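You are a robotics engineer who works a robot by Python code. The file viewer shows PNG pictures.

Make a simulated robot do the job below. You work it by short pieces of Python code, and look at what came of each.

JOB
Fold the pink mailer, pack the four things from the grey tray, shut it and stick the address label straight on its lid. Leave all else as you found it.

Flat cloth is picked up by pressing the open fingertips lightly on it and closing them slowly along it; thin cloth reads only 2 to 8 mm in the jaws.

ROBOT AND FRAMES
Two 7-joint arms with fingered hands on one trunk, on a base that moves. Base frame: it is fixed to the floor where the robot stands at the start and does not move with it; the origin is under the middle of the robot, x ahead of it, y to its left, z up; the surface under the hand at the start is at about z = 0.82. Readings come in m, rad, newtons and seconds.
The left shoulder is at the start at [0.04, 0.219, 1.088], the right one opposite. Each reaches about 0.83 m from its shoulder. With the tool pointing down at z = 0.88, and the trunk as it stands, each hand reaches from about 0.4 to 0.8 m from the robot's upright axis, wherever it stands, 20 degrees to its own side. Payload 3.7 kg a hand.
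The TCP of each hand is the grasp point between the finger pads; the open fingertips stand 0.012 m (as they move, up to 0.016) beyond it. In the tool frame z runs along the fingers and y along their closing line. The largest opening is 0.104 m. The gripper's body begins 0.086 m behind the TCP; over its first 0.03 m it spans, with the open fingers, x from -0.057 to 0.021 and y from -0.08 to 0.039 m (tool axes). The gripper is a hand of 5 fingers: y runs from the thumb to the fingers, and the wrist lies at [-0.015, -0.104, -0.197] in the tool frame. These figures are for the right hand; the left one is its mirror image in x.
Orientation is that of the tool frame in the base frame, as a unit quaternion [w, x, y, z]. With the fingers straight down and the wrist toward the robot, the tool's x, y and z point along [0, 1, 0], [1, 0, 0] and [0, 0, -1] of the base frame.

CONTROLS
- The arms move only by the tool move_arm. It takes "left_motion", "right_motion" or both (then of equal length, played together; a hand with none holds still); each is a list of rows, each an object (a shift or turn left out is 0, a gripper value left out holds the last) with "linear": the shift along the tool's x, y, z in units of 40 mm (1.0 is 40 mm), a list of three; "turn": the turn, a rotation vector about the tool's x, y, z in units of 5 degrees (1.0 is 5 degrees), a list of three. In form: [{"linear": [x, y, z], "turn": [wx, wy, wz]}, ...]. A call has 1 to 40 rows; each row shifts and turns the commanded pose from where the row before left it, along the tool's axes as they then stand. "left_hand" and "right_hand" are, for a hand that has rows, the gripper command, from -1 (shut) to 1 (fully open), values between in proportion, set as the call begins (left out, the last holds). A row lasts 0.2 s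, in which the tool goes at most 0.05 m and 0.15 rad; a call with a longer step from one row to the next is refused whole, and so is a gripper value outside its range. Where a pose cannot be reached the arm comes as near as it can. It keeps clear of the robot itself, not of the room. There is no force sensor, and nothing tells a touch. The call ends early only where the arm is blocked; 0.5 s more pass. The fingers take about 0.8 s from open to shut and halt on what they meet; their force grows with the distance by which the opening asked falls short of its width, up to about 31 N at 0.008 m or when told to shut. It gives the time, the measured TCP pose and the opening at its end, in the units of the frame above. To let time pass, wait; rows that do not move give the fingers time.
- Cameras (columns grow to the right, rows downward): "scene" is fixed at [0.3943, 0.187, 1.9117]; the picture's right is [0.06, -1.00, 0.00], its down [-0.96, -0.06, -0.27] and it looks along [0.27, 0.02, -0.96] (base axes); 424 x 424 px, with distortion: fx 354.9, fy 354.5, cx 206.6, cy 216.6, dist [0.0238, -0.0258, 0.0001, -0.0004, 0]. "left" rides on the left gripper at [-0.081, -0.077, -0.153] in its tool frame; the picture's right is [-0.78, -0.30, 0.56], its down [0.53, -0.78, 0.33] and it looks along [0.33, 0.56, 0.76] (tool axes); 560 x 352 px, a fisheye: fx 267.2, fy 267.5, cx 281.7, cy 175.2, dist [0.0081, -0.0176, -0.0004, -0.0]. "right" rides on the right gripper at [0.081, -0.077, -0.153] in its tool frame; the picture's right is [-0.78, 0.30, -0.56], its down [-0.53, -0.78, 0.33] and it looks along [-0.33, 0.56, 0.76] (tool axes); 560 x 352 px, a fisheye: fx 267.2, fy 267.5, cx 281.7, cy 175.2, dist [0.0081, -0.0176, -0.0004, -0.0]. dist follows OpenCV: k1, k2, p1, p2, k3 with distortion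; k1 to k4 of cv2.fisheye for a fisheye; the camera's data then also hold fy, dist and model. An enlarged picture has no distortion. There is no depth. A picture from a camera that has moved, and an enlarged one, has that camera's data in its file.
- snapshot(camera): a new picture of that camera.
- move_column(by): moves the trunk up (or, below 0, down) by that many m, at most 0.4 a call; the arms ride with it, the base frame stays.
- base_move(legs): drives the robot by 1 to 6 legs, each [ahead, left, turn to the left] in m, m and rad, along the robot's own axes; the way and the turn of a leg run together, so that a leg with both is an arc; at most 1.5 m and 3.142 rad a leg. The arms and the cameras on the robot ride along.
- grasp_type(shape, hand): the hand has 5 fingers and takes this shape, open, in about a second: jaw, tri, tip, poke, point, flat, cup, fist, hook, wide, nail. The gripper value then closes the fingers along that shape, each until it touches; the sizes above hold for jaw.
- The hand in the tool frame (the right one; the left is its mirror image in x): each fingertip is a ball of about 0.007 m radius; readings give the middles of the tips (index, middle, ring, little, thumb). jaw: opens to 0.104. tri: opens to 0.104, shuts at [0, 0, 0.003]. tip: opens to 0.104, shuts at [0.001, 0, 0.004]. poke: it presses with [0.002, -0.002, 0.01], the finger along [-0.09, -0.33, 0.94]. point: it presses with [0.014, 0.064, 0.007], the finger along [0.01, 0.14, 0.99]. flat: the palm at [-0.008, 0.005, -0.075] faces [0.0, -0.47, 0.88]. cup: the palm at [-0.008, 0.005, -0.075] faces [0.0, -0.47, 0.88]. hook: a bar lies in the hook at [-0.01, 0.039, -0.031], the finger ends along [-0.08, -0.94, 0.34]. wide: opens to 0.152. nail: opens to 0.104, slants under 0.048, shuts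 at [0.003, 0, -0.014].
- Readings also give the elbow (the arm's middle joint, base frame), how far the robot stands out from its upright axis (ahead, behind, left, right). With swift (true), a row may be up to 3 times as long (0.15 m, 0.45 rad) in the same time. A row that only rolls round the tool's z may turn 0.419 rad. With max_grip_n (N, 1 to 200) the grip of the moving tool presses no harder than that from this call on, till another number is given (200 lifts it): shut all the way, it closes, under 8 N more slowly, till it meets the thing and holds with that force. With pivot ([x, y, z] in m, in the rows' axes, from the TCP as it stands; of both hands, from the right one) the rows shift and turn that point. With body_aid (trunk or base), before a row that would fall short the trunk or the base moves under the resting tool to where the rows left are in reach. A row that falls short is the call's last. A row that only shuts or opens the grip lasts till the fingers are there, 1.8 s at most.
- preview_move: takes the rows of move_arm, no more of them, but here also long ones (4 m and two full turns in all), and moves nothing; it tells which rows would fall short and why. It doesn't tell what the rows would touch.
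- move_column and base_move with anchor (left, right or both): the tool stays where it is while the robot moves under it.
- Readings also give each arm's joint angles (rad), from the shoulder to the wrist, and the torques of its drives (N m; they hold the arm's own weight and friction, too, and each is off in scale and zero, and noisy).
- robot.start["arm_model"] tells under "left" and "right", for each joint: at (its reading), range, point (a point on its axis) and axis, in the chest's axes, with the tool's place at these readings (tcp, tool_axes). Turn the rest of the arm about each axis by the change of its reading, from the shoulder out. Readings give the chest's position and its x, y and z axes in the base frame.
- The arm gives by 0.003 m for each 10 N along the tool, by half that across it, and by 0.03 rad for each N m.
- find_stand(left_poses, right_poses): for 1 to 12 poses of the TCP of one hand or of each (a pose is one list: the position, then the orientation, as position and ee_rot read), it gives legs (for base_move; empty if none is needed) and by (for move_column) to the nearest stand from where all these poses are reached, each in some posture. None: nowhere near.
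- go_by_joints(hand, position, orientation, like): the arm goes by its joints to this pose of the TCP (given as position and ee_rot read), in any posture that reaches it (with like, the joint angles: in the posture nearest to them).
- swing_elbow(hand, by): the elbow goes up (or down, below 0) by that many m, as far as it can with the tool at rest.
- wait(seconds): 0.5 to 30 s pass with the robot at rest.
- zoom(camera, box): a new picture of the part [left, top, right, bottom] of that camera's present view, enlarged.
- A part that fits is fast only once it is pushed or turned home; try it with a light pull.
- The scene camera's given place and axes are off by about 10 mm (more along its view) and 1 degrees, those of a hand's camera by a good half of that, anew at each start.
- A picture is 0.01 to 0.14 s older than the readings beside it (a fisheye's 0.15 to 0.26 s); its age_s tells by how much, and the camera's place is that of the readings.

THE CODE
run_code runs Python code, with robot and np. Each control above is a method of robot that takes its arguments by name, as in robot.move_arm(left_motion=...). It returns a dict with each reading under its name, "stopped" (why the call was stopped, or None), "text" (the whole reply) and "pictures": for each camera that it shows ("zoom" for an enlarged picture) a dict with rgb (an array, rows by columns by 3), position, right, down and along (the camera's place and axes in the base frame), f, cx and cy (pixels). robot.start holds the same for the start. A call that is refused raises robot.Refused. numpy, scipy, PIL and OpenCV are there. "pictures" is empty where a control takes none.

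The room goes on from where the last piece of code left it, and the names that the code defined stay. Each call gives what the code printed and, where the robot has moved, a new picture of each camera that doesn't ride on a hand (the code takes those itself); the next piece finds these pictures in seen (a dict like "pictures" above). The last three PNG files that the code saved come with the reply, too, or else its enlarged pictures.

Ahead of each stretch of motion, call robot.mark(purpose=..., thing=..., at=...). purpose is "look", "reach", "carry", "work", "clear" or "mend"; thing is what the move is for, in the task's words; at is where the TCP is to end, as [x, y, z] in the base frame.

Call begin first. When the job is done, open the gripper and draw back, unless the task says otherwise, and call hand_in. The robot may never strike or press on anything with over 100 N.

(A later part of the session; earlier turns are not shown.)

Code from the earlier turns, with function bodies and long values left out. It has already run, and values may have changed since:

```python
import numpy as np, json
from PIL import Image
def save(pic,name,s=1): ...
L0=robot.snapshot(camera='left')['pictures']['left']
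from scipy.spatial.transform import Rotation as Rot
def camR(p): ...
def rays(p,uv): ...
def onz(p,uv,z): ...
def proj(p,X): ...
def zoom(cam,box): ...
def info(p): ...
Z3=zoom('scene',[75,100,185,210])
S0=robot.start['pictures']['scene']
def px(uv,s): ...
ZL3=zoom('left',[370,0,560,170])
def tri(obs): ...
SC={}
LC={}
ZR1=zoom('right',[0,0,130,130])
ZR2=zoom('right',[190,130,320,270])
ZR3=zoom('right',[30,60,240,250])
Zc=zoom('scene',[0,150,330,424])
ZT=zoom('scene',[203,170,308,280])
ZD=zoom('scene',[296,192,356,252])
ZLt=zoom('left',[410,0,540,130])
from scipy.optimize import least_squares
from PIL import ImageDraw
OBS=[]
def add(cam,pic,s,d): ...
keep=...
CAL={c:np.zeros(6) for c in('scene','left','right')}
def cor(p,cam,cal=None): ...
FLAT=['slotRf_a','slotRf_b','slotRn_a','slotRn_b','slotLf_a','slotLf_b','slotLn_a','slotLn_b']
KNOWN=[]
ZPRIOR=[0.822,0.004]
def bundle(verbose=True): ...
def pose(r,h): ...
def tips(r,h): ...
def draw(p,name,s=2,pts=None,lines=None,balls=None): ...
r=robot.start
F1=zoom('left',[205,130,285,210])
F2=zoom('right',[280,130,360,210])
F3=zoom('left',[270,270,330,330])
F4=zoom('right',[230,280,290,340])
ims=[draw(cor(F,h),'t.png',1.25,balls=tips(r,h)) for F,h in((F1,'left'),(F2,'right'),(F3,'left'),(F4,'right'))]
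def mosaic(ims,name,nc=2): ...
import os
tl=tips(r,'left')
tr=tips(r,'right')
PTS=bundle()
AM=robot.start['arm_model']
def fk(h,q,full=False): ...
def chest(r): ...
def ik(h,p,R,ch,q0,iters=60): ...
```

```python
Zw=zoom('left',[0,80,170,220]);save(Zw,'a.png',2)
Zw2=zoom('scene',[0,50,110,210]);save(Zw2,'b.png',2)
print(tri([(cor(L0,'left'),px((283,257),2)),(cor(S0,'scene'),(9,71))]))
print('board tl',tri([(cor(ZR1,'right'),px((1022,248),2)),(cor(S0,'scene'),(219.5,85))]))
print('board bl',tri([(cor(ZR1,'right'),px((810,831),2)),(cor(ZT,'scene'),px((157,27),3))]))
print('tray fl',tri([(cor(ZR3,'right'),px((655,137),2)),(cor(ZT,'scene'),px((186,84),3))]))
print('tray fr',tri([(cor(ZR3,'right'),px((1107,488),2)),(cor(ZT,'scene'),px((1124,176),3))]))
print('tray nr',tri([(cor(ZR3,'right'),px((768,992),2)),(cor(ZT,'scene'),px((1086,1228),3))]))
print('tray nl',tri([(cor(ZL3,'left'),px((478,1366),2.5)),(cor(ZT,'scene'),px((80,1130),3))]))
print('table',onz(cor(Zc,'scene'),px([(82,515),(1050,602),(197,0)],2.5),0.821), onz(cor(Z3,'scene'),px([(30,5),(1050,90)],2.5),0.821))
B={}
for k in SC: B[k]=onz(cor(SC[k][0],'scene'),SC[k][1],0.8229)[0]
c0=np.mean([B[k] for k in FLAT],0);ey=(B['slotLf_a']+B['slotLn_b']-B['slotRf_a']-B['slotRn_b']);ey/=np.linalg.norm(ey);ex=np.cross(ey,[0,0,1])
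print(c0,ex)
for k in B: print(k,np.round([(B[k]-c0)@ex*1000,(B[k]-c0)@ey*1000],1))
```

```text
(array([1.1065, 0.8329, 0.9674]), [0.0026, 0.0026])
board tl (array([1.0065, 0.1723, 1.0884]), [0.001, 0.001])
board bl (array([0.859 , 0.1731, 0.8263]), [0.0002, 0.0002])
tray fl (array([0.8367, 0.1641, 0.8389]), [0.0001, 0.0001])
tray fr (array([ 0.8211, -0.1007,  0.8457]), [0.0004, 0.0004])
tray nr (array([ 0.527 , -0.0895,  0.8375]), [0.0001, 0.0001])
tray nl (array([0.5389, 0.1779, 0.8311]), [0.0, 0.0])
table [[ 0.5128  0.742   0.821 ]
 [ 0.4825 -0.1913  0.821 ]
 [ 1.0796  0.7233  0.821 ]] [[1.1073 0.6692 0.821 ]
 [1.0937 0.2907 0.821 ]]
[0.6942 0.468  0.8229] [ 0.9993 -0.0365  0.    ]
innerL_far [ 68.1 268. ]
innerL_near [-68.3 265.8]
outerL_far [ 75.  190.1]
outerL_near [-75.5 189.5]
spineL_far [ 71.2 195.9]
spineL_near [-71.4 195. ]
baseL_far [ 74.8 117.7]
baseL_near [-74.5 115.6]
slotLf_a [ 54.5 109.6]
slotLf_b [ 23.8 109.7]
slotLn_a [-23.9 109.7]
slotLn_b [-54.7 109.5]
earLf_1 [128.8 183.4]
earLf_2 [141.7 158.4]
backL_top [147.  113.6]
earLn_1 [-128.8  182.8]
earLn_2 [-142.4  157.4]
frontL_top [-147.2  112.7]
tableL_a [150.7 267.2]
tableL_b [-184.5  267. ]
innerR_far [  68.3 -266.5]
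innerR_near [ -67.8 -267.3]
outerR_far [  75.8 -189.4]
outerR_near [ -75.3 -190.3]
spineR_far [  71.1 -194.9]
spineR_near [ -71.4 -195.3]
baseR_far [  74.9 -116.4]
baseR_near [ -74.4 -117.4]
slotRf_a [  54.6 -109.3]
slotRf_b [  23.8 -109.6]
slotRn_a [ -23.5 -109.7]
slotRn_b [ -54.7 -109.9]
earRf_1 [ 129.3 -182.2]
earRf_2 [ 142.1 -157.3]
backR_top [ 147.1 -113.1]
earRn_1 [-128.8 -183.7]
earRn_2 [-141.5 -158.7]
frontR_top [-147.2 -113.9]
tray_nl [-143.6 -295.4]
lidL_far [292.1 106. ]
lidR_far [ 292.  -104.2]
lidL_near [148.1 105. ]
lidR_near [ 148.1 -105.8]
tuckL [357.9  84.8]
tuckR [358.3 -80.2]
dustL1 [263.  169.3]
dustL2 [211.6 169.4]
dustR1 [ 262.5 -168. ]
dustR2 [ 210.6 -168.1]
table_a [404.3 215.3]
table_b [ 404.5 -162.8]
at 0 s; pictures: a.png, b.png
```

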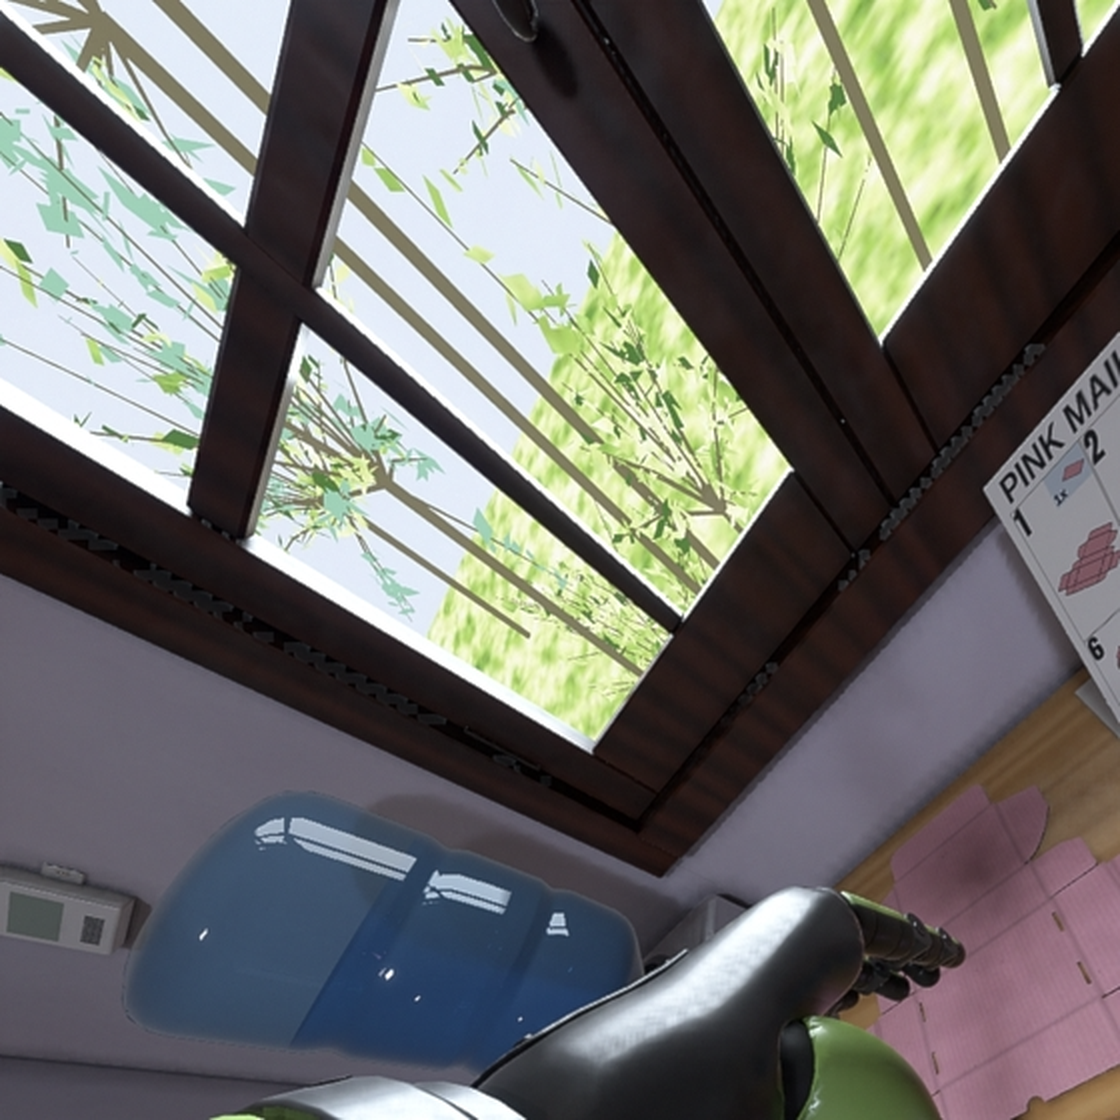

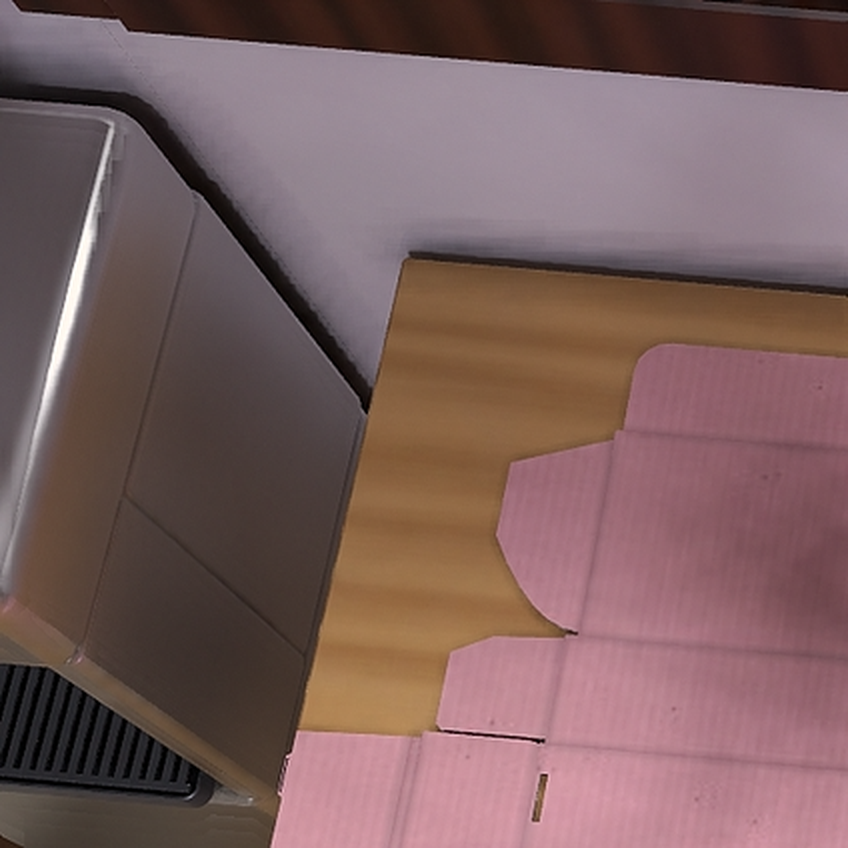

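```python
R00=np.array([[0,1,0],[1,0,0],[0,0,-1.]]).T
def Rz(a): return Rot.from_euler('z',a,degrees=True).as_matrix()
def Ry(a): return Rot.from_euler('y',a,degrees=True).as_matrix()
def Rx(a): return Rot.from_euler('x',a,degrees=True).as_matrix()
BOX=dict(c=np.array([0.6942,0.468,0.8229]),yaw=-2.1)
def bw(u,v,z): return BOX['c']+Rz(BOX['yaw'])@np.array([u,v,z])/1000
def wb(X): return (np.array(X)-BOX['c'])@Rz(BOX['yaw'])*1000
def ori(yaw=0,pitch=0,roll=0): return Rz(BOX['yaw']+yaw)@Ry(-pitch)@Rx(roll)@R00
def stand(bx,by,dz=0,hd=-2): return (np.array([bx+0.002,by,1.0868+dz]),Rz(hd))
tests=[('right',(-140,-60,5),ori(15,30)),('right',(-45,-60,65),ori(15,-10)),('right',(110,-165,3),ori(90,20)),('right',(110,-165,3),ori(60,20)),('right',(235,-160,3),ori(60,20)),('right',(0,-113,35),ori(90,0)),('right',(0,-130,130),ori(90,0)),('right',(0,-250,5),ori(90,20)),('right',(-60,-160,5),ori(0,30)),
('left',(-10,70,3),ori(-90,20)),('left',(-10,70,3),ori(-60,20)),('left',(0,113,35),ori(-90,0)),('left',(0,250,5),ori(-90,20))]
for st in [(0.15,0.46,0),(0.19,0.46,0),(0.19,0.46,-0.06),(0.22,0.46,0)]:
    print(st)
    for h,p,R in tests:
        q,ep,er,P=ik(h,bw(*p),R,stand(*st),r[h+'_joint angles'])
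        print('  ',h,p,round(ep,4),round(er,3),np.round(q,2),np.round(P[3],2))
```

```text
(0.15, 0.46, 0)
   right (-140, -60, 5) 0.0056 0.084 [ 1.98 -0.04 -2.55  2.39 -2.84  1.56 -0.44] [0.48 0.25 1.2 ]
   right (-45, -60, 65) 0.0 0.0 [ 1.65  0.45 -1.63  1.73 -1.92  1.3  -2.06] [0.47 0.11 1.11]
   right (110, -165, 3) 0.1183 1.811 [ 1.4   0.13 -0.7   0.13 -1.4   1.53 -2.98] [0.5  0.2  1.05]
   right (110, -165, 3) 0.0477 1.241 [ 1.11  0.37 -0.66  0.75 -1.55  1.1  -2.98] [0.45 0.13 0.97]
   right (235, -160, 3) 0.1204 1.462 [ 1.3   0.17 -0.73  0.35 -1.44  1.05 -2.93] [0.49 0.19 1.02]
   right (0, -113, 35) 0.0434 1.129 [ 1.22  0.37 -0.95  1.1  -1.56  1.46 -2.98] [0.47 0.13 1.  ]
   right (0, -130, 130) 0.0403 1.047 [ 1.35  0.37 -0.84  1.1  -1.55  1.65 -2.98] [0.48 0.13 1.04]
   right (0, -250, 5) 0.0718 1.92 [ 1.27  0.35 -0.6   0.25 -1.49  1.69 -2.98] [0.47 0.13 1.01]
   right (-60, -160, 5) 0.0238 0.147 [ 1.92  0.39 -2.55  2.26 -2.84  1.44 -0.69] [0.46 0.12 1.17]
   left (-10, 70, 3) 0.0 0.0 [ 0.92  0.5  -0.71  1.22  1.77 -1.37 -1.18] [0.44 0.81 0.93]
   left (-10, 70, 3) 0.0 0.0 [ 0.74  0.67 -0.72  1.67  1.39 -0.93 -0.5 ] [0.39 0.86 0.91]
   left (0, 113, 35) 0.0 0.0 [ 1.19  0.56 -0.98  1.23  1.68 -1.46 -1.01] [0.46 0.82 1.  ]
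   left (0, 250, 5) 0.0 0.0 [ 1.03  0.67 -0.68  0.81  1.91 -1.67 -1.56] [0.43 0.86 0.97]
(0.19, 0.46, 0)
   right (-140, -60, 5) 0.0089 0.038 [ 1.95 -0.13 -2.55  2.48 -2.84  1.72 -0.36] [0.52 0.28 1.19]
   right (-45, -60, 65) 0.0 0.0 [ 1.66  0.49 -1.64  1.9  -1.94  1.34 -1.94] [0.51 0.1  1.11]
   right (110, -165, 3) 0.0693 1.924 [ 1.37  0.15 -0.69  0.05 -1.42  1.55 -2.98] [0.53 0.19 1.04]
   right (110, -165, 3) 0.0396 1.029 [ 0.96  0.52 -0.7   1.14 -1.56  1.04 -2.98] [0.46 0.08 0.94]
   right (235, -160, 3) 0.0799 1.405 [ 1.26  0.22 -0.73  0.41 -1.45  1.07 -2.98] [0.52 0.17 1.01]
   right (0, -113, 35) 0.0377 0.978 [ 1.15  0.49 -0.95  1.38 -1.56  1.44 -2.98] [0.48 0.1  0.98]
   right (0, -130, 130) 0.0344 0.892 [ 1.25  0.46 -0.78  1.38 -1.55  1.66 -2.98] [0.5  0.1  1.01]
   right (0, -250, 5) 0.0591 1.537 [ 0.9   0.51 -0.33  0.99 -1.54  1.72 -2.98] [0.45 0.08 0.93]
   right (-60, -160, 5) 0.0102 0.125 [ 1.92  0.34 -2.55  2.38 -2.84  1.57 -0.6 ] [0.51 0.13 1.18]
   left (-10, 70, 3) 0.0 0.0 [ 0.82  0.58 -0.69  1.44  1.77 -1.32 -1.08] [0.45 0.83 0.91]
   left (-10, 70, 3) 0.0 0.0 [ 0.67  0.75 -0.71  1.84  1.34 -0.9  -0.39] [0.41 0.88 0.91]
   left (0, 113, 35) 0.0 0.0 [ 1.12  0.66 -0.96  1.46  1.69 -1.43 -0.9 ] [0.48 0.85 0.99]
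   left (0, 250, 5) 0.0 0.0 [ 0.87  0.8  -0.62  1.11  1.96 -1.6  -1.45] [0.43 0.89 0.95]
(0.19, 0.46, -0.06)
   right (-140, -60, 5) 0.0379 0.1 [ 2.01  0.15 -2.35  2.49 -2.84  1.69 -0.68] [0.51 0.19 1.15]
   right (-45, -60, 65) 0.0 0.0 [ 1.79  0.49 -1.6   1.87 -1.79  1.39 -1.98] [0.5  0.1  1.09]
   right (110, -165, 3) 0.0627 1.827 [ 1.44  0.17 -0.67  0.1  -1.44  1.61 -2.98] [0.53 0.19 1.  ]
   right (110, -165, 3) 0.0346 0.897 [ 1.05  0.56 -0.72  1.22 -1.56  1.1  -2.98] [0.46 0.07 0.9 ]
   right (235, -160, 3) 0.0643 1.533 [ 1.47  0.12 -0.72  0.05 -1.43  1.14 -2.98] [0.54 0.2  1.01]
   right (0, -113, 35) 0.0348 0.903 [ 1.22  0.46 -0.86  1.4  -1.55  1.57 -2.98] [0.5  0.1  0.94]
   right (0, -130, 130) 0.0324 0.84 [ 1.36  0.41 -0.71  1.33 -1.54  1.78 -2.98] [0.51 0.12 0.98]
   right (0, -250, 5) 0.0528 1.372 [ 0.94  0.51 -0.26  1.12 -1.54  1.81 -2.98] [0.45 0.08 0.88]
   right (-60, -160, 5) 0.0221 0.1 [ 1.87  0.65 -2.28  2.47 -2.84  1.57 -1.02] [0.47 0.05 1.09]
   left (-10, 70, 3) 0.0 0.0 [ 0.93  0.61 -0.69  1.5   1.81 -1.37 -0.96] [0.47 0.84 0.88]
   left (-10, 70, 3) 0.0 0.0 [ 0.78  0.76 -0.68  1.89  1.37 -1.01 -0.28] [0.42 0.88 0.87]
   left (0, 113, 35) 0.0 0.0 [ 1.26  0.67 -0.99  1.46  1.77 -1.49 -0.83] [0.49 0.85 0.96]
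   left (0, 250, 5) 0.0 0.0 [ 0.98  0.84 -0.64  1.17  2.02 -1.64 -1.33] [0.44 0.9  0.92]
(0.22, 0.46, 0)
   right (-140, -60, 5) 0.0198 0.057 [ 1.89 -0.18 -2.55  2.49 -2.84  1.86 -0.33] [0.55 0.3  1.17]
   right (-45, -60, 65) 0.0 0.0 [ 1.67  0.51 -1.64  2.01 -1.95  1.37 -1.84] [0.53 0.09 1.12]
   right (110, -165, 3) 0.0657 1.89 [ 1.32  0.2  -0.66  0.16 -1.44  1.56 -2.98] [0.56 0.18 1.02]
   right (110, -165, 3) 0.0356 0.922 [ 0.89  0.62 -0.73  1.34 -1.56  0.99 -2.98] [0.46 0.06 0.93]
   right (235, -160, 3) 0.056 1.613 [ 1.35  0.15 -0.67  0.09 -1.44  1.12 -2.98] [0.56 0.19 1.04]
   right (0, -113, 35) 0.0342 0.885 [ 1.1   0.56 -0.94  1.56 -1.56  1.42 -2.98] [0.5  0.08 0.97]
   right (0, -130, 130) 0.0306 0.794 [ 1.19  0.51 -0.73  1.56 -1.54  1.68 -2.98] [0.52 0.09 1.  ]
   right (0, -250, 5) 0.0551 1.431 [ 0.75  0.54 -0.23  1.23 -1.54  1.75 -2.98] [0.45 0.07 0.9 ]
   right (-60, -160, 5) 0.0084 0.11 [ 1.9   0.3  -2.55  2.47 -2.84  1.69 -0.55] [0.54 0.15 1.17]
   left (-10, 70, 3) 0.0 0.0 [ 0.75  0.64 -0.67  1.59  1.76 -1.29 -1.01] [0.46 0.85 0.91]
   left (-10, 70, 3) 0.0 0.0 [ 0.61  0.81 -0.71  1.96  1.29 -0.87 -0.32] [0.42 0.89 0.91]
   left (0, 113, 35) 0.0 0.0 [ 1.08  0.72 -0.95  1.61  1.68 -1.41 -0.82] [0.5  0.87 0.98]
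   left (0, 250, 5) 0.0 0.0 [ 0.76  0.87 -0.56  1.28  1.99 -1.56 -1.39] [0.43 0.91 0.95]
at 0 s; pictures: none, as the robot has not moved
```

```python
QN={'left':np.array([1.0,0.6,-0.7,1.5,1.4,-1.2,-0.4]),'right':np.array([1.0,0.6,-0.7,1.5,1.4,-1.2,-0.4])}
for st in [(0.10,0.46,0),(0.14,0.46,0),(0.17,0.46,0)]:
    print(st)
    for h,p,R in tests[:9]:
        q,ep,er,P=ik(h,bw(*p),R,stand(*st),QN[h])
        print('  ',h,p,round(ep,4),round(er,3),np.round(q,2),np.round(P[3],2))
print(robot.find_stand(right_poses=[list(bw(*p))+list(np.roll(Rot.from_matrix(R).as_quat(),1)) for h,p,R in tests if h=='right'],left_poses=[list(bw(*p))+list(np.roll(Rot.from_matrix(R).as_quat(),1)) for h,p,R in tests if h=='left'])['text'])
```

```text
(0.1, 0.46, 0)
   right (-140, -60, 5) 0.0 0.0 [ 0.33  0.37 -0.83  2.24 -0.23 -1.26  0.74] [0.24 0.13 0.81]
   right (-45, -60, 65) 0.0 0.0 [ 1.39  0.35 -1.27  1.5   1.03 -1.48  0.82] [0.43 0.14 1.04]
   right (110, -165, 3) 0.0745 0.055 [ 1.26  0.23 -0.69  0.39  1.69 -1.5  -1.58] [0.43 0.17 1.01]
   right (110, -165, 3) 0.0 0.0 [ 1.24  0.2  -0.56  0.35  1.53 -1.12 -1.3 ] [0.43 0.18 1.  ]
   right (235, -160, 3) 0.1318 0.039 [ 1.24  0.14 -0.68  0.35  1.58 -1.05 -1.27] [0.43 0.2  1.  ]
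   right (0, -113, 35) 0.0 0.0 [ 1.29  0.3  -1.    0.87  1.63 -1.46 -1.11] [0.43 0.15 1.01]
   right (0, -130, 130) 0.0 0.0 [ 1.47  0.33 -1.03  0.85  1.73 -1.57 -1.04] [0.43 0.14 1.07]
   right (0, -250, 5) 0.0 0.0 [ 1.19  0.43 -0.69  0.48  1.78 -1.66 -1.64] [0.41 0.11 0.99]
   right (-60, -160, 5) 0.0 0.0 [ 0.4   0.45 -0.66  2.08 -0.19 -1.24  0.83] [0.26 0.11 0.83]
(0.14, 0.46, 0)
   right (-140, -60, 5) 0.0 0.0 [ 0.23  0.38 -0.86  2.36 -0.32 -1.3   0.73] [0.25 0.13 0.8 ]
   right (-45, -60, 65) 0.0 0.0 [ 1.41  0.42 -1.32  1.69  1.06 -1.5   0.96] [0.46 0.12 1.04]
   right (110, -165, 3) 0.0389 0.021 [ 1.38  0.14 -0.69  0.05  1.68 -1.56 -1.76] [0.48 0.2  1.04]
   right (110, -165, 3) 0.0 0.0 [ 1.03  0.39 -0.62  0.88  1.53 -1.09 -1.01] [0.43 0.12 0.95]
   right (235, -160, 3) 0.0891 0.026 [ 1.24  0.16 -0.66  0.35  1.59 -1.07 -1.28] [0.47 0.19 1.  ]
   right (0, -113, 35) 0.0 0.0 [ 1.23  0.43 -1.02  1.17  1.64 -1.42 -0.95] [0.45 0.11 1.  ]
   right (0, -130, 130) 0.0 0.0 [ 1.42  0.47 -1.05  1.16  1.77 -1.53 -0.89] [0.46 0.1  1.05]
   right (0, -250, 5) 0.0 0.0 [ 1.01  0.61 -0.69  0.91  1.88 -1.57 -1.45] [0.4  0.06 0.96]
   right (-60, -160, 5) 0.0 0.0 [ 0.3   0.48 -0.66  2.22 -0.24 -1.29  0.84] [0.27 0.1  0.82]
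(0.17, 0.46, 0)
   right (-140, -60, 5) 0.0 0.0 [ 0.15  0.38 -0.89  2.44 -0.4  -1.33  0.72] [0.26 0.14 0.79]
   right (-45, -60, 65) 0.0 0.0 [ 1.43  0.46 -1.36  1.82  1.07 -1.52  1.05] [0.49 0.11 1.05]
   right (110, -165, 3) 0.0126 0.006 [ 1.37  0.15 -0.66  0.05  1.66 -1.58 -1.77] [0.51 0.19 1.04]
   right (110, -165, 3) 0.0 0.0 [ 0.93  0.48 -0.63  1.11  1.52 -1.07 -0.89] [0.44 0.1  0.93]
   right (235, -160, 3) 0.0573 0.017 [ 1.25  0.18 -0.65  0.35  1.59 -1.08 -1.29] [0.5  0.18 1.  ]
   right (0, -113, 35) 0.0 0.0 [ 1.18  0.51 -1.02  1.36  1.64 -1.39 -0.85] [0.46 0.09 0.99]
   right (0, -130, 130) 0.0 0.0 [ 1.39  0.55 -1.05  1.34  1.79 -1.5  -0.79] [0.47 0.08 1.05]
   right (0, -250, 5) 0.0 0.0 [ 0.91  0.7  -0.66  1.13  1.91 -1.53 -1.37] [0.4  0.04 0.95]
   right (-60, -160, 5) 0.0 0.0 [ 0.23  0.49 -0.66  2.31 -0.29 -1.33  0.84] [0.28 0.1  0.81]
legs: None
by: None
at 0 s; pictures: scene
```

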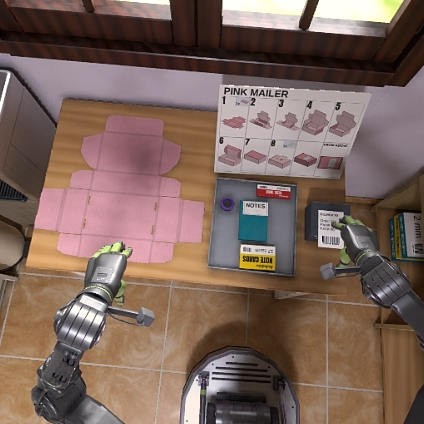

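```python
robot.mark(purpose='reach',thing='pink mailer',at=[0.73,0.30,1.058])
r=robot.base_move(legs=[[0.152,0.462,-0.033]])
print(r['text'])
```

```text
time_s: 3.4
left_position: [0.6446, 0.8094, 1.113]
left_ee_rot: [0.0, 0.719, 0.695, -0.002]
left_grip_width: 0.1036
left_shape: jaw
left_fingertips: [[-0.0059, 0.0574, 0.0031], [0.0108, 0.0587, 0.0043], [0.0282, 0.0601, 0.0], [0.0428, 0.0571, -0.019], [-0.0005, -0.0591, 0.0009]]
left_joint angles: [1.443, 1.025, -0.559, 1.721, 1.23, -1.92, 0.44]
left_joint torques: [12.62, 1.3, 3.61, 0.7, -0.18, 0.7, -0.03]
left_elbow: [0.3907, 0.9329, 1.0847]
right_position: [0.7353, 0.2937, 1.0585]
right_ee_rot: [0.001, 0.719, 0.695, -0.002]
right_grip_width: 0.1035
right_shape: jaw
right_fingertips: [[0.0059, 0.058, 0.0029], [-0.0118, 0.0587, 0.0038], [-0.0277, 0.0589, 0.0001], [-0.0433, 0.0566, -0.0192], [0.0001, -0.0596, 0.0019]]
right_joint angles: [1.628, 0.531, -1.091, 1.527, -2.08, 1.686, -2.299]
right_joint torques: [16.5, 0.8, 5.78, 0.14, -0.63, -0.45, 0.2]
right_elbow: [0.4698, 0.0767, 1.1137]
trunk travel left (down, up): [-0.325, 0.146]
robot x, y, heading: [0.1658, 0.4546, -0.038]
stands out: [0.656, 0.386, 0.562, 0.44]
chest position: [0.1626, 0.4558, 1.0874]
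chest axes: [[0.9995, -0.033, -0.0023], [0.033, 0.9995, -0.0016], [0.0024, 0.0015, 1.0]]
at 3 s; pictures: scene
```

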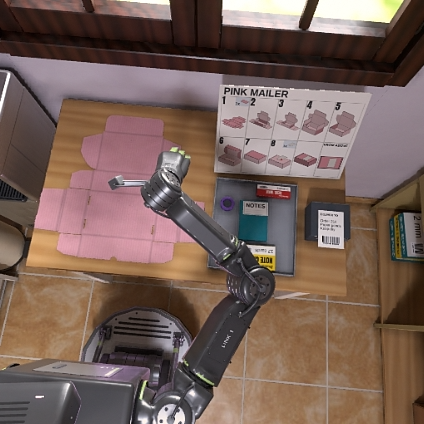

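```python
def snap(c): return robot.snapshot(camera=c)['pictures'][c]
L1=snap('left');R1=snap('right')
def look(cam,X,half,base=None):
    """zoom around world point X, half = half size in px of the plain picture"""
    b=base or snap(cam)
    u,v=proj(cor(b,cam),X)[0];W,H=b['rgb'].shape[1],b['rgb'].shape[0]
    box=[max(0,u-half),max(0,v-half),min(W,u+half),min(H,v+half)]
    return zoom(cam,[int(round(x)) for x in box])
A1=look('right',bw(0,0,0),75,R1);A2=look('left',bw(-10,170,0),75,L1);A3=look('left',bw(-40,-60,0),60,L1)
allp=np.array(list(B.values()))
draw(cor(A1,'right'),'a.png',2.2,pts=allp);draw(cor(A2,'left'),'b.png',2.2,pts=allp);draw(cor(A3,'left'),'c.png',2.2,pts=allp)
```

```text
at 3 s; pictures: a.png, b.png, c.png
```

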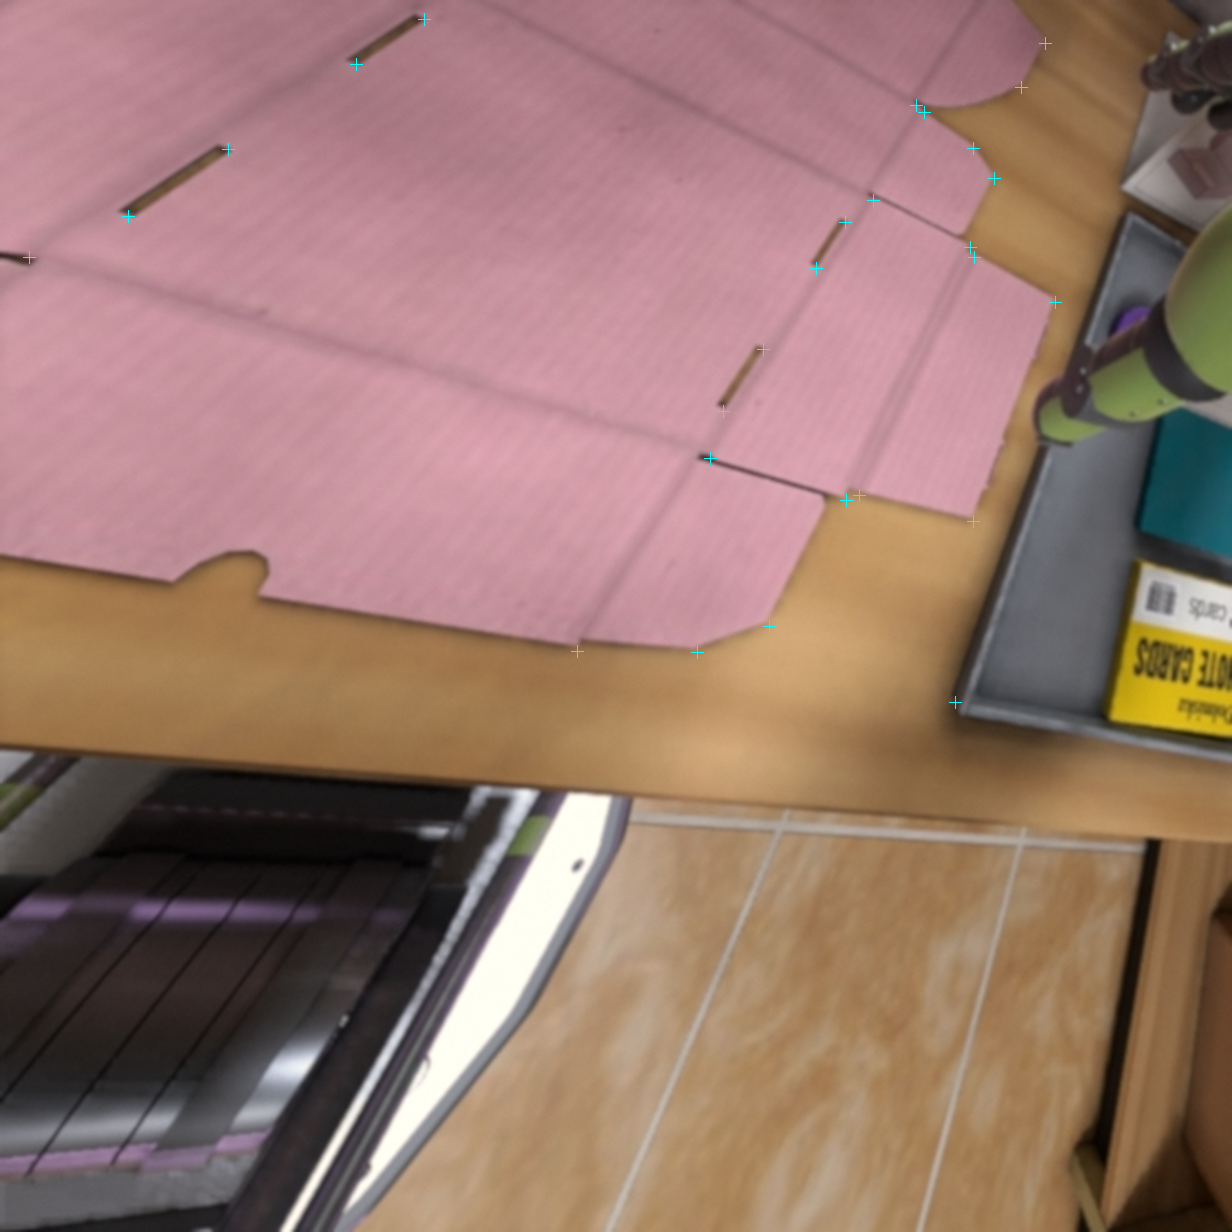

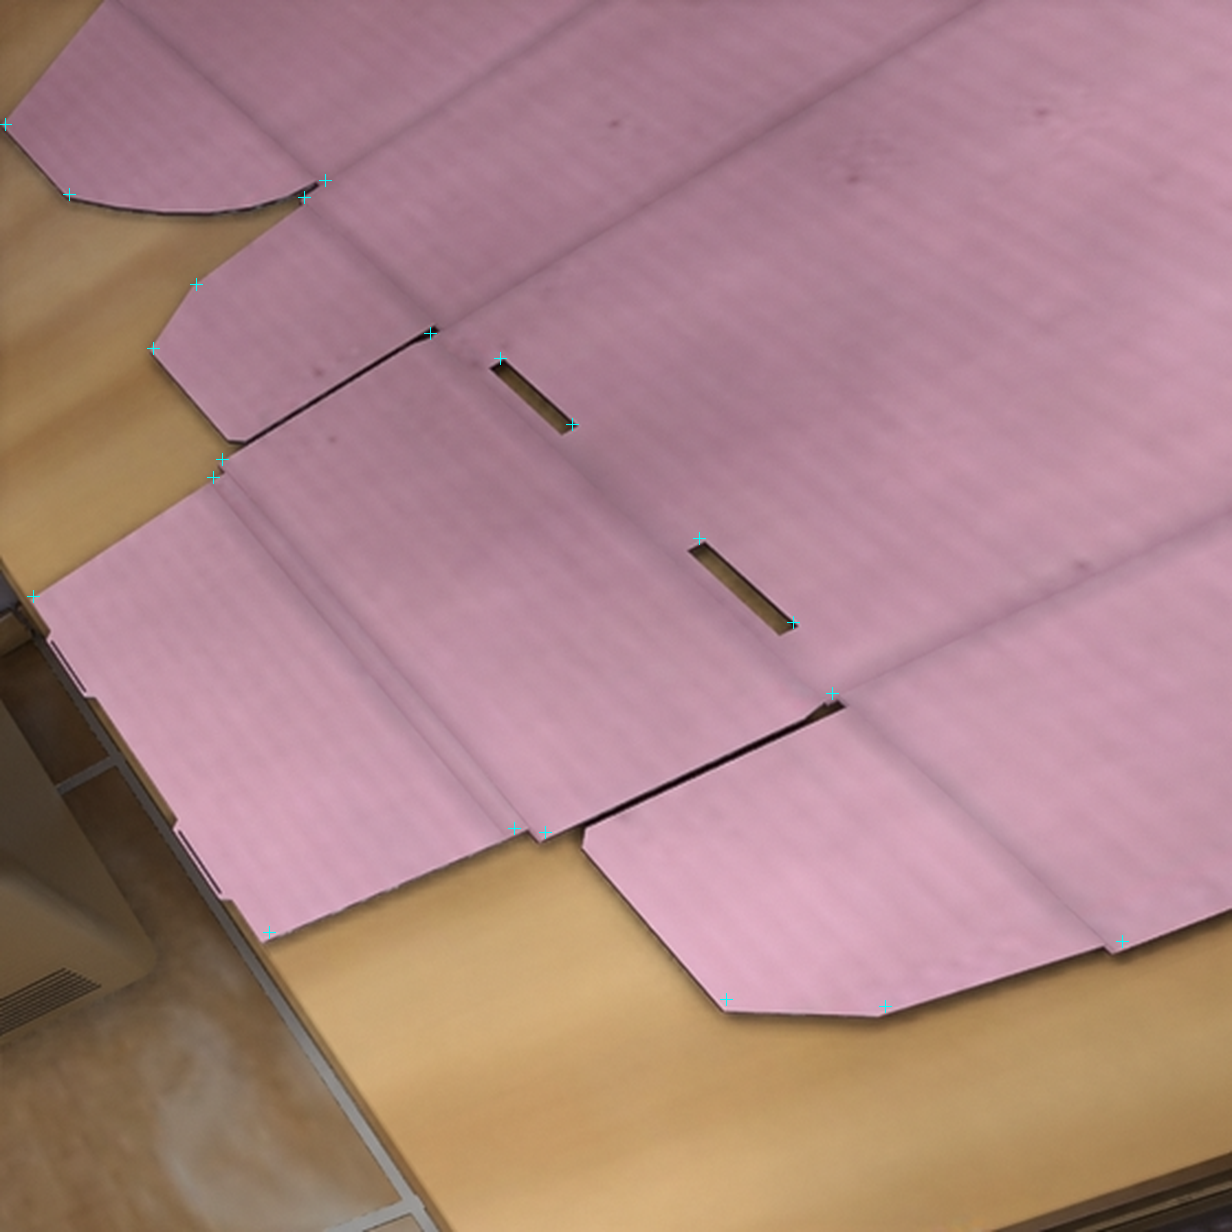

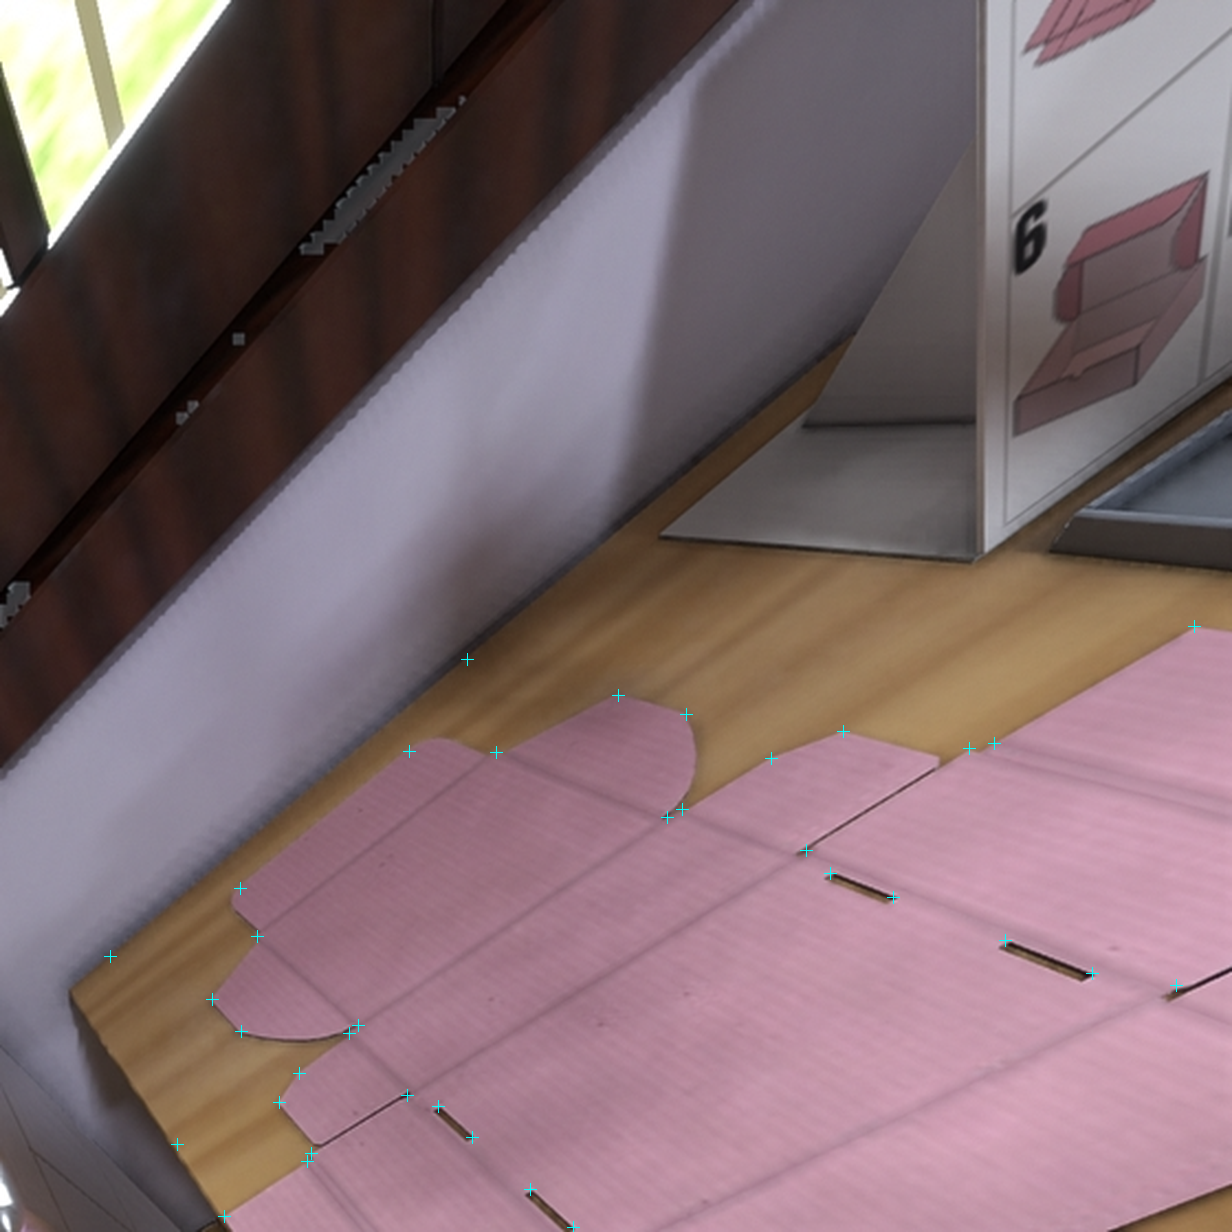

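```python
add('right',A1,2.2,dict(slotLf_a=(420,16),slotLf_b=(352,61),slotLn_a=(224,147),slotLn_b=(125,213),slotRf_a=(843,219),slotRf_b=(815,264),slotRn_a=(761,346),slotRn_b=(722,405),innerR_far=(1054,299),innerR_near=(973,516),frontR_top=(579,645),earRn_2=(697,648),earRn_1=(768,622),earRf_1=(994,174),dustR1=(1044,41)))
add('left',A2,2.2,dict(slotLf_a=(497,363),slotLf_b=(570,430),slotLn_a=(696,546),slotLn_b=(788,630),innerL_far=(32,598),innerL_near=(265,941),outerL_near=(541,842),earLn_1=(724,1010),earLn_2=(880,1015),frontL_top=(1116,953),earLf_1=(152,349),dustL1=(5,125),dustL2=(68,196)))
add('left',A3,2.2,dict(slotRf_a=(829,876),slotRf_b=(892,900),slotRn_a=(1004,944),slotRn_b=(1090,977),innerR_far=(1194,628),earRf_1=(843,733),dustR1=(618,695),lidL_far=(257,937)))
PTS=bundle()
for k,v in PTS.items():
    if k in SC: print(k,v)
B={}
Z0=np.mean([PTS[k][2] for k in FLAT])
for k in SC: B[k]=onz(cor(SC[k][0],'scene'),SC[k][1],Z0)[0]
c0=np.mean([PTS[k] for k in FLAT],0);ey=sum(PTS[k]*(1 if k[4]=='L' else -1) for k in FLAT);ey/=np.linalg.norm(ey)
BOX['c']=c0;BOX['yaw']=np.degrees(np.arctan2(-ey[0],ey[1]));print(BOX)
for k in B: print(k,np.round(wb(B[k]),1),np.round(wb(PTS[k]),1) if k in PTS else '')
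```

```text
[[ 0.0067 -0.0089 -0.0215 -0.0034  0.0083  0.0044]
 [ 0.0038  0.003  -0.0006  0.0056  0.0007  0.0071]
 [-0.0004 -0.0037  0.0135 -0.0089  0.0056  0.0012]] z0 0.8209486983190621 rms 1.1047680817157144
[0.0031 0.0039 0.0011 0.0037 0.0026 0.0006 0.0006 0.0008 0.001  0.0022 0.0013 0.0013 0.0007 0.0006 0.001  0.0024 0.0028 0.001  0.0008]
[('card_nr', 'left', np.float64(4.0)), ('earRf_1', 'right', np.float64(3.2)), ('nlab_nl', 'left', np.float64(2.8)), ('note_nl', 'scene', np.float64(2.8)), ('card_nl', 'scene', np.float64(2.7)), ('cardw_r', 'scene', np.float64(2.6))]
dustL1 [0.9635 0.6297 0.8225]
dustL2 [0.9122 0.6318 0.8221]
dustR1 [0.9525 0.292  0.8212]
dustR2 [0.9008 0.2939 0.8215]
earLf_1 [0.8296 0.6485 0.823 ]
earLn_1 [0.5713 0.6578 0.8209]
earLn_2 [0.5572 0.6329 0.8208]
earRf_1 [0.8187 0.2825 0.8213]
earRn_1 [0.5591 0.2908 0.8213]
earRn_2 [0.5471 0.3158 0.8216]
frontL_top [0.5506 0.5886 0.8201]
frontR_top [0.5434 0.3607 0.8208]
innerL_far [0.7716 0.735  0.8233]
innerL_near [0.6352 0.7394 0.8194]
innerR_far [0.7542 0.2    0.8207]
innerR_near [0.6175 0.2045 0.8215]
lidL_far [0.9907 0.5655 0.822 ]
lidR_far [0.9848 0.3554 0.8201]
outerL_near [0.6251 0.663  0.82  ]
outerR_far [0.7643 0.2772 0.8203]
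outerR_near [0.613  0.2819 0.82  ]
slotLf_a [0.7534 0.5783 0.821 ]
slotLf_b [0.7228 0.5794 0.821 ]
slotLn_a [0.6746 0.5809 0.8209]
slotLn_b [0.6439 0.5821 0.821 ]
slotRf_a [0.7459 0.3587 0.8209]
slotRf_b [0.7154 0.3594 0.8209]
slotRn_a [0.6673 0.3611 0.8209]
slotRn_b [0.6366 0.3621 0.8209]
{'c': array([0.695 , 0.4702, 0.8209]), 'yaw': np.float64(-1.922906189747418)}
innerL_far [ 68.4 268.3   0. ] [ 67.7 267.2   2.3]
innerL_near [-68.5 266.2   0. ] [-68.7 267.   -1.5]
outerL_far [ 75.3 190.3   0. ] 
outerL_near [-75.8 189.9   0. ] [-76.3 190.3  -1. ]
spineL_far [ 71.4 196.1   0. ] 
spineL_near [-71.6 195.3   0. ] 
baseL_far [ 75.1 117.8   0. ] 
baseL_near [-74.9 115.8   0. ] 
slotLf_a [ 54.6 109.7   0. ] [ 54.8 109.9   0. ]
slotLf_b [ 23.8 109.8   0. ] [ 24.1 110.    0. ]
slotLn_a [-24.1 109.8   0. ] [-24.1 110.   -0. ]
slotLn_b [-55.  109.7   0. ] [-54.8 110.    0. ]
earLf_1 [129.3 183.6   0. ] [128.5 182.7   2.1]
earLf_2 [142.3 158.5   0. ] 
backL_top [147.5 113.5   0. ] 
earLn_1 [-129.3  183.2    0. ] [-129.9  183.3   -0.1]
earLn_2 [-143.   157.9    0. ] [-143.1  158.    -0.2]
frontL_top [-147.9  113.     0. ] [-148.3  113.4   -0.9]
tableL_a [151.4 267.4   0. ] 
tableL_b [-185.   267.6    0. ] 
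innerR_far [  68.1 -267.8    0. ] [  68.2 -268.1   -0.2]
innerR_near [ -68.7 -268.3    0. ] [ -68.5 -268.2    0.6]
outerR_far [  75.7 -190.3    0. ] [  75.7 -190.6   -0.6]
outerR_near [ -76.1 -190.9    0. ] [ -75.7 -191.    -1. ]
spineR_far [  70.9 -195.9    0. ] 
spineR_near [ -72.3 -196.     0. ] 
baseR_far [  74.8 -117.     0. ] 
baseR_near [ -75.1 -117.8    0. ] 
slotRf_a [  54.4 -109.9    0. ] [  54.6 -109.7   -0. ]
slotRf_b [  23.6 -110.1    0. ] [  24.1 -110.1   -0. ]
slotRn_a [ -24.  -110.2    0. ] [ -24. -110.   -0.]
slotRn_b [ -55.4 -110.3    0. ] [ -54.8 -110.    -0. ]
earRf_1 [ 129.5 -183.2    0. ] [ 129.9 -183.4    0.3]
earRf_2 [ 142.4 -158.2    0. ] 
backR_top [ 147.5 -113.9    0. ] 
earRn_1 [-129.8 -184.2    0. ] [-129.8 -183.9    0.3]
earRn_2 [-142.6 -159.1    0. ] [-142.6 -159.3    0.7]
frontR_top [-148.2 -114.2    0. ] [-147.8 -114.6   -0.1]
tray_nl [-144.9 -296.3    0. ] 
lidL_far [293.3 105.8   0. ] [292.4 105.1   1. ]
lidR_far [ 293.1 -105.2    0. ] [ 293.5 -105.    -0.8]
lidL_near [148.7 105.    0. ] 
lidR_near [ 148.4 -106.5    0. ] 
tuckL [359.5  84.4   0. ] 
tuckR [359.8 -81.2   0. ] 
dustL1 [264.1 169.3   0. ] [263.  168.4   1.5]
dustL2 [212.5 169.5   0. ] [211.7 168.8   1.1]
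dustR1 [ 263.4 -169.2    0. ] [ 263.3 -169.5    0.3]
dustR2 [ 211.3 -169.2    0. ] [ 211.6 -169.3    0.6]
table_a [406.1 215.2   0. ] 
table_b [ 406.3 -164.2    0. ]
at 3 s; pictures: none, as the robot has not moved
```

```python
def quat(R): return [float(x) for x in np.roll(Rot.from_matrix(R).as_quat(),1)]
ch=chest(r)
pT=bw(-150,-70,110);RT=ori(20,20)
for q0 in (QN['right'],[1.4,0.5,-1.2,2.0,0.6,-1.2,0.9]):
    q,ep,er,P=ik('right',pT,RT,ch,q0);print(np.round(q,2),ep,er,P[3])
qa=np.array(r['right_joint angles'])
for t in np.linspace(0,1,11):
    x,X,P,A=fk('right',qa+(q-qa)*t,True);c,C=ch
    print(round(t,1),C@x+c,C@P[3]+c,C@P[5]+c,C@(x+X@[0.081,-0.077,-0.153])+c)
```

```text
[ 1.13  0.57 -1.2   2.49  0.44 -1.72  1.23] 0.011928662286355439 0.03615269415576296 [0.4412 0.0693 0.9779]
[ 1.4   0.63 -1.44  2.49  0.51 -1.61  1.44] 0.012731955896744624 0.03613637665061306 [0.4515 0.0548 1.0439]
0.0 [0.7324 0.2926 1.0595] [0.4696 0.08   1.1135] [0.6277 0.2814 1.2569] [0.6583 0.3764 1.2124]
0.1 [0.7043 0.4063 1.0647] [0.4688 0.0775 1.1063] [0.612  0.2977 1.2371] [0.6398 0.4031 1.2428]
0.2 [0.6502 0.4946 1.1001] [0.4677 0.0749 1.0991] [0.5945 0.312  1.2167] [0.6314 0.4029 1.2648]
0.3 [0.5997 0.5429 1.1557] [0.4664 0.0724 1.092 ] [0.5751 0.3242 1.1962] [0.6384 0.3882 1.2581]
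0.4 [0.5766 0.5542 1.2095] [0.4649 0.0699 1.0849] [0.554  0.3342 1.176 ] [0.6463 0.3781 1.2146]
0.5 [0.5857 0.5431 1.2373] [0.4632 0.0674 1.0778] [0.5312 0.3418 1.1564] [0.6319 0.3831 1.147 ]
0.6 [0.6129 0.5239 1.2244] [0.4613 0.0649 1.0709] [0.507  0.3469 1.1377] [0.5849 0.4007 1.0832]
0.7 [0.6355 0.5036 1.1711] [0.4591 0.0623 1.064 ] [0.4815 0.3494 1.1204] [0.518  0.4217 1.047 ]
0.8 [0.6357 0.4805 1.0912] [0.4568 0.0598 1.0572] [0.455  0.3494 1.1048] [0.4577 0.4385 1.0417]
0.9 [0.6071 0.4485 1.0043] [0.4542 0.0573 1.0505] [0.4278 0.3467 1.0912] [0.423  0.4475 1.0492]
1.0 [0.5547 0.4012 0.9294] [0.4515 0.0548 1.0439] [0.4002 0.3415 1.0798] [0.4129 0.4451 1.0472]
at 3 s; pictures: none, as the robot has not moved
```

```python
pT=bw(-135,-60,75);RT=ori(15,25)
q,ep,er,P=ik('right',pT,RT,ch,[1.1,0.5,-1.2,2.3,0.4,-1.5,1.1]);print(np.round(q,2),ep,er,P[3])
robot.mark(purpose='reach',thing='pink mailer front wall',at=[float(x) for x in pT])
try:
    r=robot.go_by_joints(hand='right',position=[float(x) for x in pT],orientation=quat(RT),like=[float(x) for x in q]);print(r['text'])
except robot.Refused as e: print('refused',e)
```

```text
[ 1.01  0.53 -1.32  2.47  0.11 -1.72  1.27] 1.1862261865335482e-16 2.7878651485723494e-16 [0.4312 0.0836 0.9413]
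time_s: 9.0
left_position: [0.6443, 0.8076, 1.1142]
left_ee_rot: [0.0, 0.719, 0.695, -0.001]
left_grip_width: 0.1036
left_shape: jaw
left_fingertips: [[-0.0059, 0.0574, 0.0031], [0.0108, 0.0587, 0.0043], [0.0282, 0.0601, 0.0], [0.0428, 0.0571, -0.019], [-0.0005, -0.0591, 0.0009]]
left_joint angles: [1.443, 1.023, -0.56, 1.719, 1.227, -1.918, 0.44]
left_joint torques: [12.73, 0.51, 3.49, 0.58, -0.28, 0.82, -0.08]
left_elbow: [0.3925, 0.9329, 1.0811]
right_position: [0.5579, 0.414, 0.8958]
right_ee_rot: [0.136, 0.606, 0.765, 0.17]
right_grip_width: 0.1035
right_shape: jaw
right_fingertips: [[0.0059, 0.058, 0.0029], [-0.0118, 0.0587, 0.0038], [-0.0277, 0.0589, 0.0001], [-0.0433, 0.0566, -0.0192], [0.0001, -0.0596, 0.0019]]
right_joint angles: [1.045, 0.534, -1.358, 2.484, 0.124, -1.724, 1.302]
right_joint torques: [11.18, 1.25, 4.68, 1.83, -1.06, 0.27, 0.13]
right_elbow: [0.4356, 0.0815, 0.9507]
trunk travel left (down, up): [-0.325, 0.146]
robot x, y, heading: [0.1658, 0.4546, -0.038]
stands out: [0.548, 0.387, 0.562, 0.431]
chest position: [0.1629, 0.4555, 1.087]
chest axes: [[0.9995, -0.0331, -0.0014], [0.0331, 0.9995, -0.0012], [0.0014, 0.0012, 1.0]]
at 9 s; pictures: scene
```

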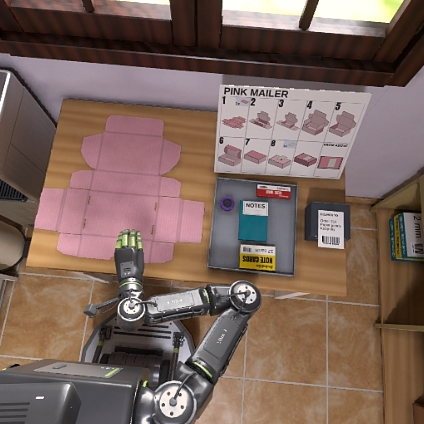

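```python
from scipy.interpolate import PchipInterpolator
from scipy.spatial.transform import Slerp
CMD={'left':pose(r,'left'),'right':(pT.copy(),RT.copy())}
def ang(Ra,Rb): return np.linalg.norm(Rot.from_matrix(Ra.T@Rb).as_rotvec())
def plan(h,wps,v=0.035,w=0.12,n=None,ease=True,start=None):
    W=[start or CMD[h]]+[(np.array(p,float),R) for p,R in wps]
    d=np.array([max(np.linalg.norm(W[i+1][0]-W[i][0])/v,ang(W[i][1],W[i+1][1])/w,1e-4) for i in range(len(W)-1)])
    s=np.r_[0,np.cumsum(d)]
    if n is None: n=max(1,int(np.ceil(s[-1]*(1.25 if ease else 1.0)-1e-6)))
    t=np.arange(1,n+1)/n
    if ease and n>=4:
        tt=np.linspace(0,1,401);vel=np.minimum(1,np.minimum(tt,1-tt)/0.22+0.15);cs=np.r_[0,np.cumsum((vel[1:]+vel[:-1])/2)];t=np.interp(t,tt,cs/cs[-1])
    ss=np.clip(t*s[-1],0,s[-1])
    P=PchipInterpolator(s,np.array([a for a,b in W]))(ss);Rs=Slerp(s,Rot.from_matrix([b for a,b in W]))(ss).as_matrix()
    return list(zip(P,Rs))
def torows(h,poses):
    p,R=CMD[h];rows=[]
    for p2,R2 in poses:
        rows.append({'linear':[round(float(x),5) for x in R.T@(p2-p)/0.04],'turn':[round(float(x),5) for x in Rot.from_matrix(R.T@R2).as_rotvec()/np.radians(5)]});p,R=p2,R2
    return rows
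def G(w): return float(np.clip(w/0.104*2-1,-1,1))
def status(hs=('left','right')):
    for h in hs:
        p,R=pose(r,h);pc,Rc=CMD[h]
        print(h,'box',np.round(wb(p),1),'err mm',np.round((p-pc)@Rz(BOX['yaw'])*1000,1),'deg',np.round(np.degrees(Rot.from_matrix(R@Rc.T).as_rotvec()),1),'w',r[h+'_grip_width'],'q',np.round(r[h+'_joint angles'],2),'tq',r[h+'_joint torques'])
def run(left=None,right=None,lg=None,rg=None,quiet=False,**kw):
    global r
    n=max(len(left or []),len(right or []));a={}
    for h,ps,g in(('left',left,lg),('right',right,rg)):
        if ps is None and g is not None: ps=[CMD[h]]
        if ps:
            ps=list(ps)+[ps[-1]]*(max(n,1)-len(ps));a[h+'_motion']=torows(h,ps);a['_'+h]=ps[-1]
            if g is not None: a[h+'_hand']=g
    ends={h:a.pop('_'+h) for h in('left','right') if '_'+h in a}
    r=robot.move_arm(**a,**kw)
    for h,e in ends.items(): CMD[h]=(np.array(e[0]),e[1])
    if r['stopped']: print('STOPPED',r['stopped']);print(r['text'])
    if not quiet: print('t',r['time_s']);status()
    return r
def prev(left=None,right=None):
    a={};n=max(len(left or []),len(right or []))
    for h,ps in(('left',left),('right',right)):
        if ps: a[h+'_motion']=torows(h,list(ps)+[ps[-1]]*(n-len(ps)))
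    t=robot.preview_move(**a)['text'];print(n,'rows:',t);return t
def mark(purpose,thing,at): robot.mark(purpose=purpose,thing=thing,at=[round(float(x),4) for x in at])
HOLD_R=ori(-90,1.3)
pl=plan('left',[(bw(-20,130,130),ori(-70,1.3)),(bw(-20,80,22),HOLD_R)],v=0.04)
prev(left=pl)
mark('reach','pink mailer front wall',pT)
r=robot.grasp_type(shape='nail',hand='right');print(r['right_fingertips'],r['right_grip_width'])
```

```text
17 rows: every row is in reach
left fingertips at the last pose, as now bent (base frame): [[0.67, 0.493, 0.842], [0.687, 0.491, 0.841], [0.703, 0.49, 0.845], [0.719, 0.493, 0.864], [0.679, 0.609, 0.841]]
[[0.0, 0.0576, 0.0023], [-0.0089, -0.0039, -0.0422], [-0.0261, -0.008, -0.0503], [-0.0372, -0.0089, -0.0553], [0.0001, -0.0596, 0.0019]] 0.0978
at 10 s; pictures: scene
```

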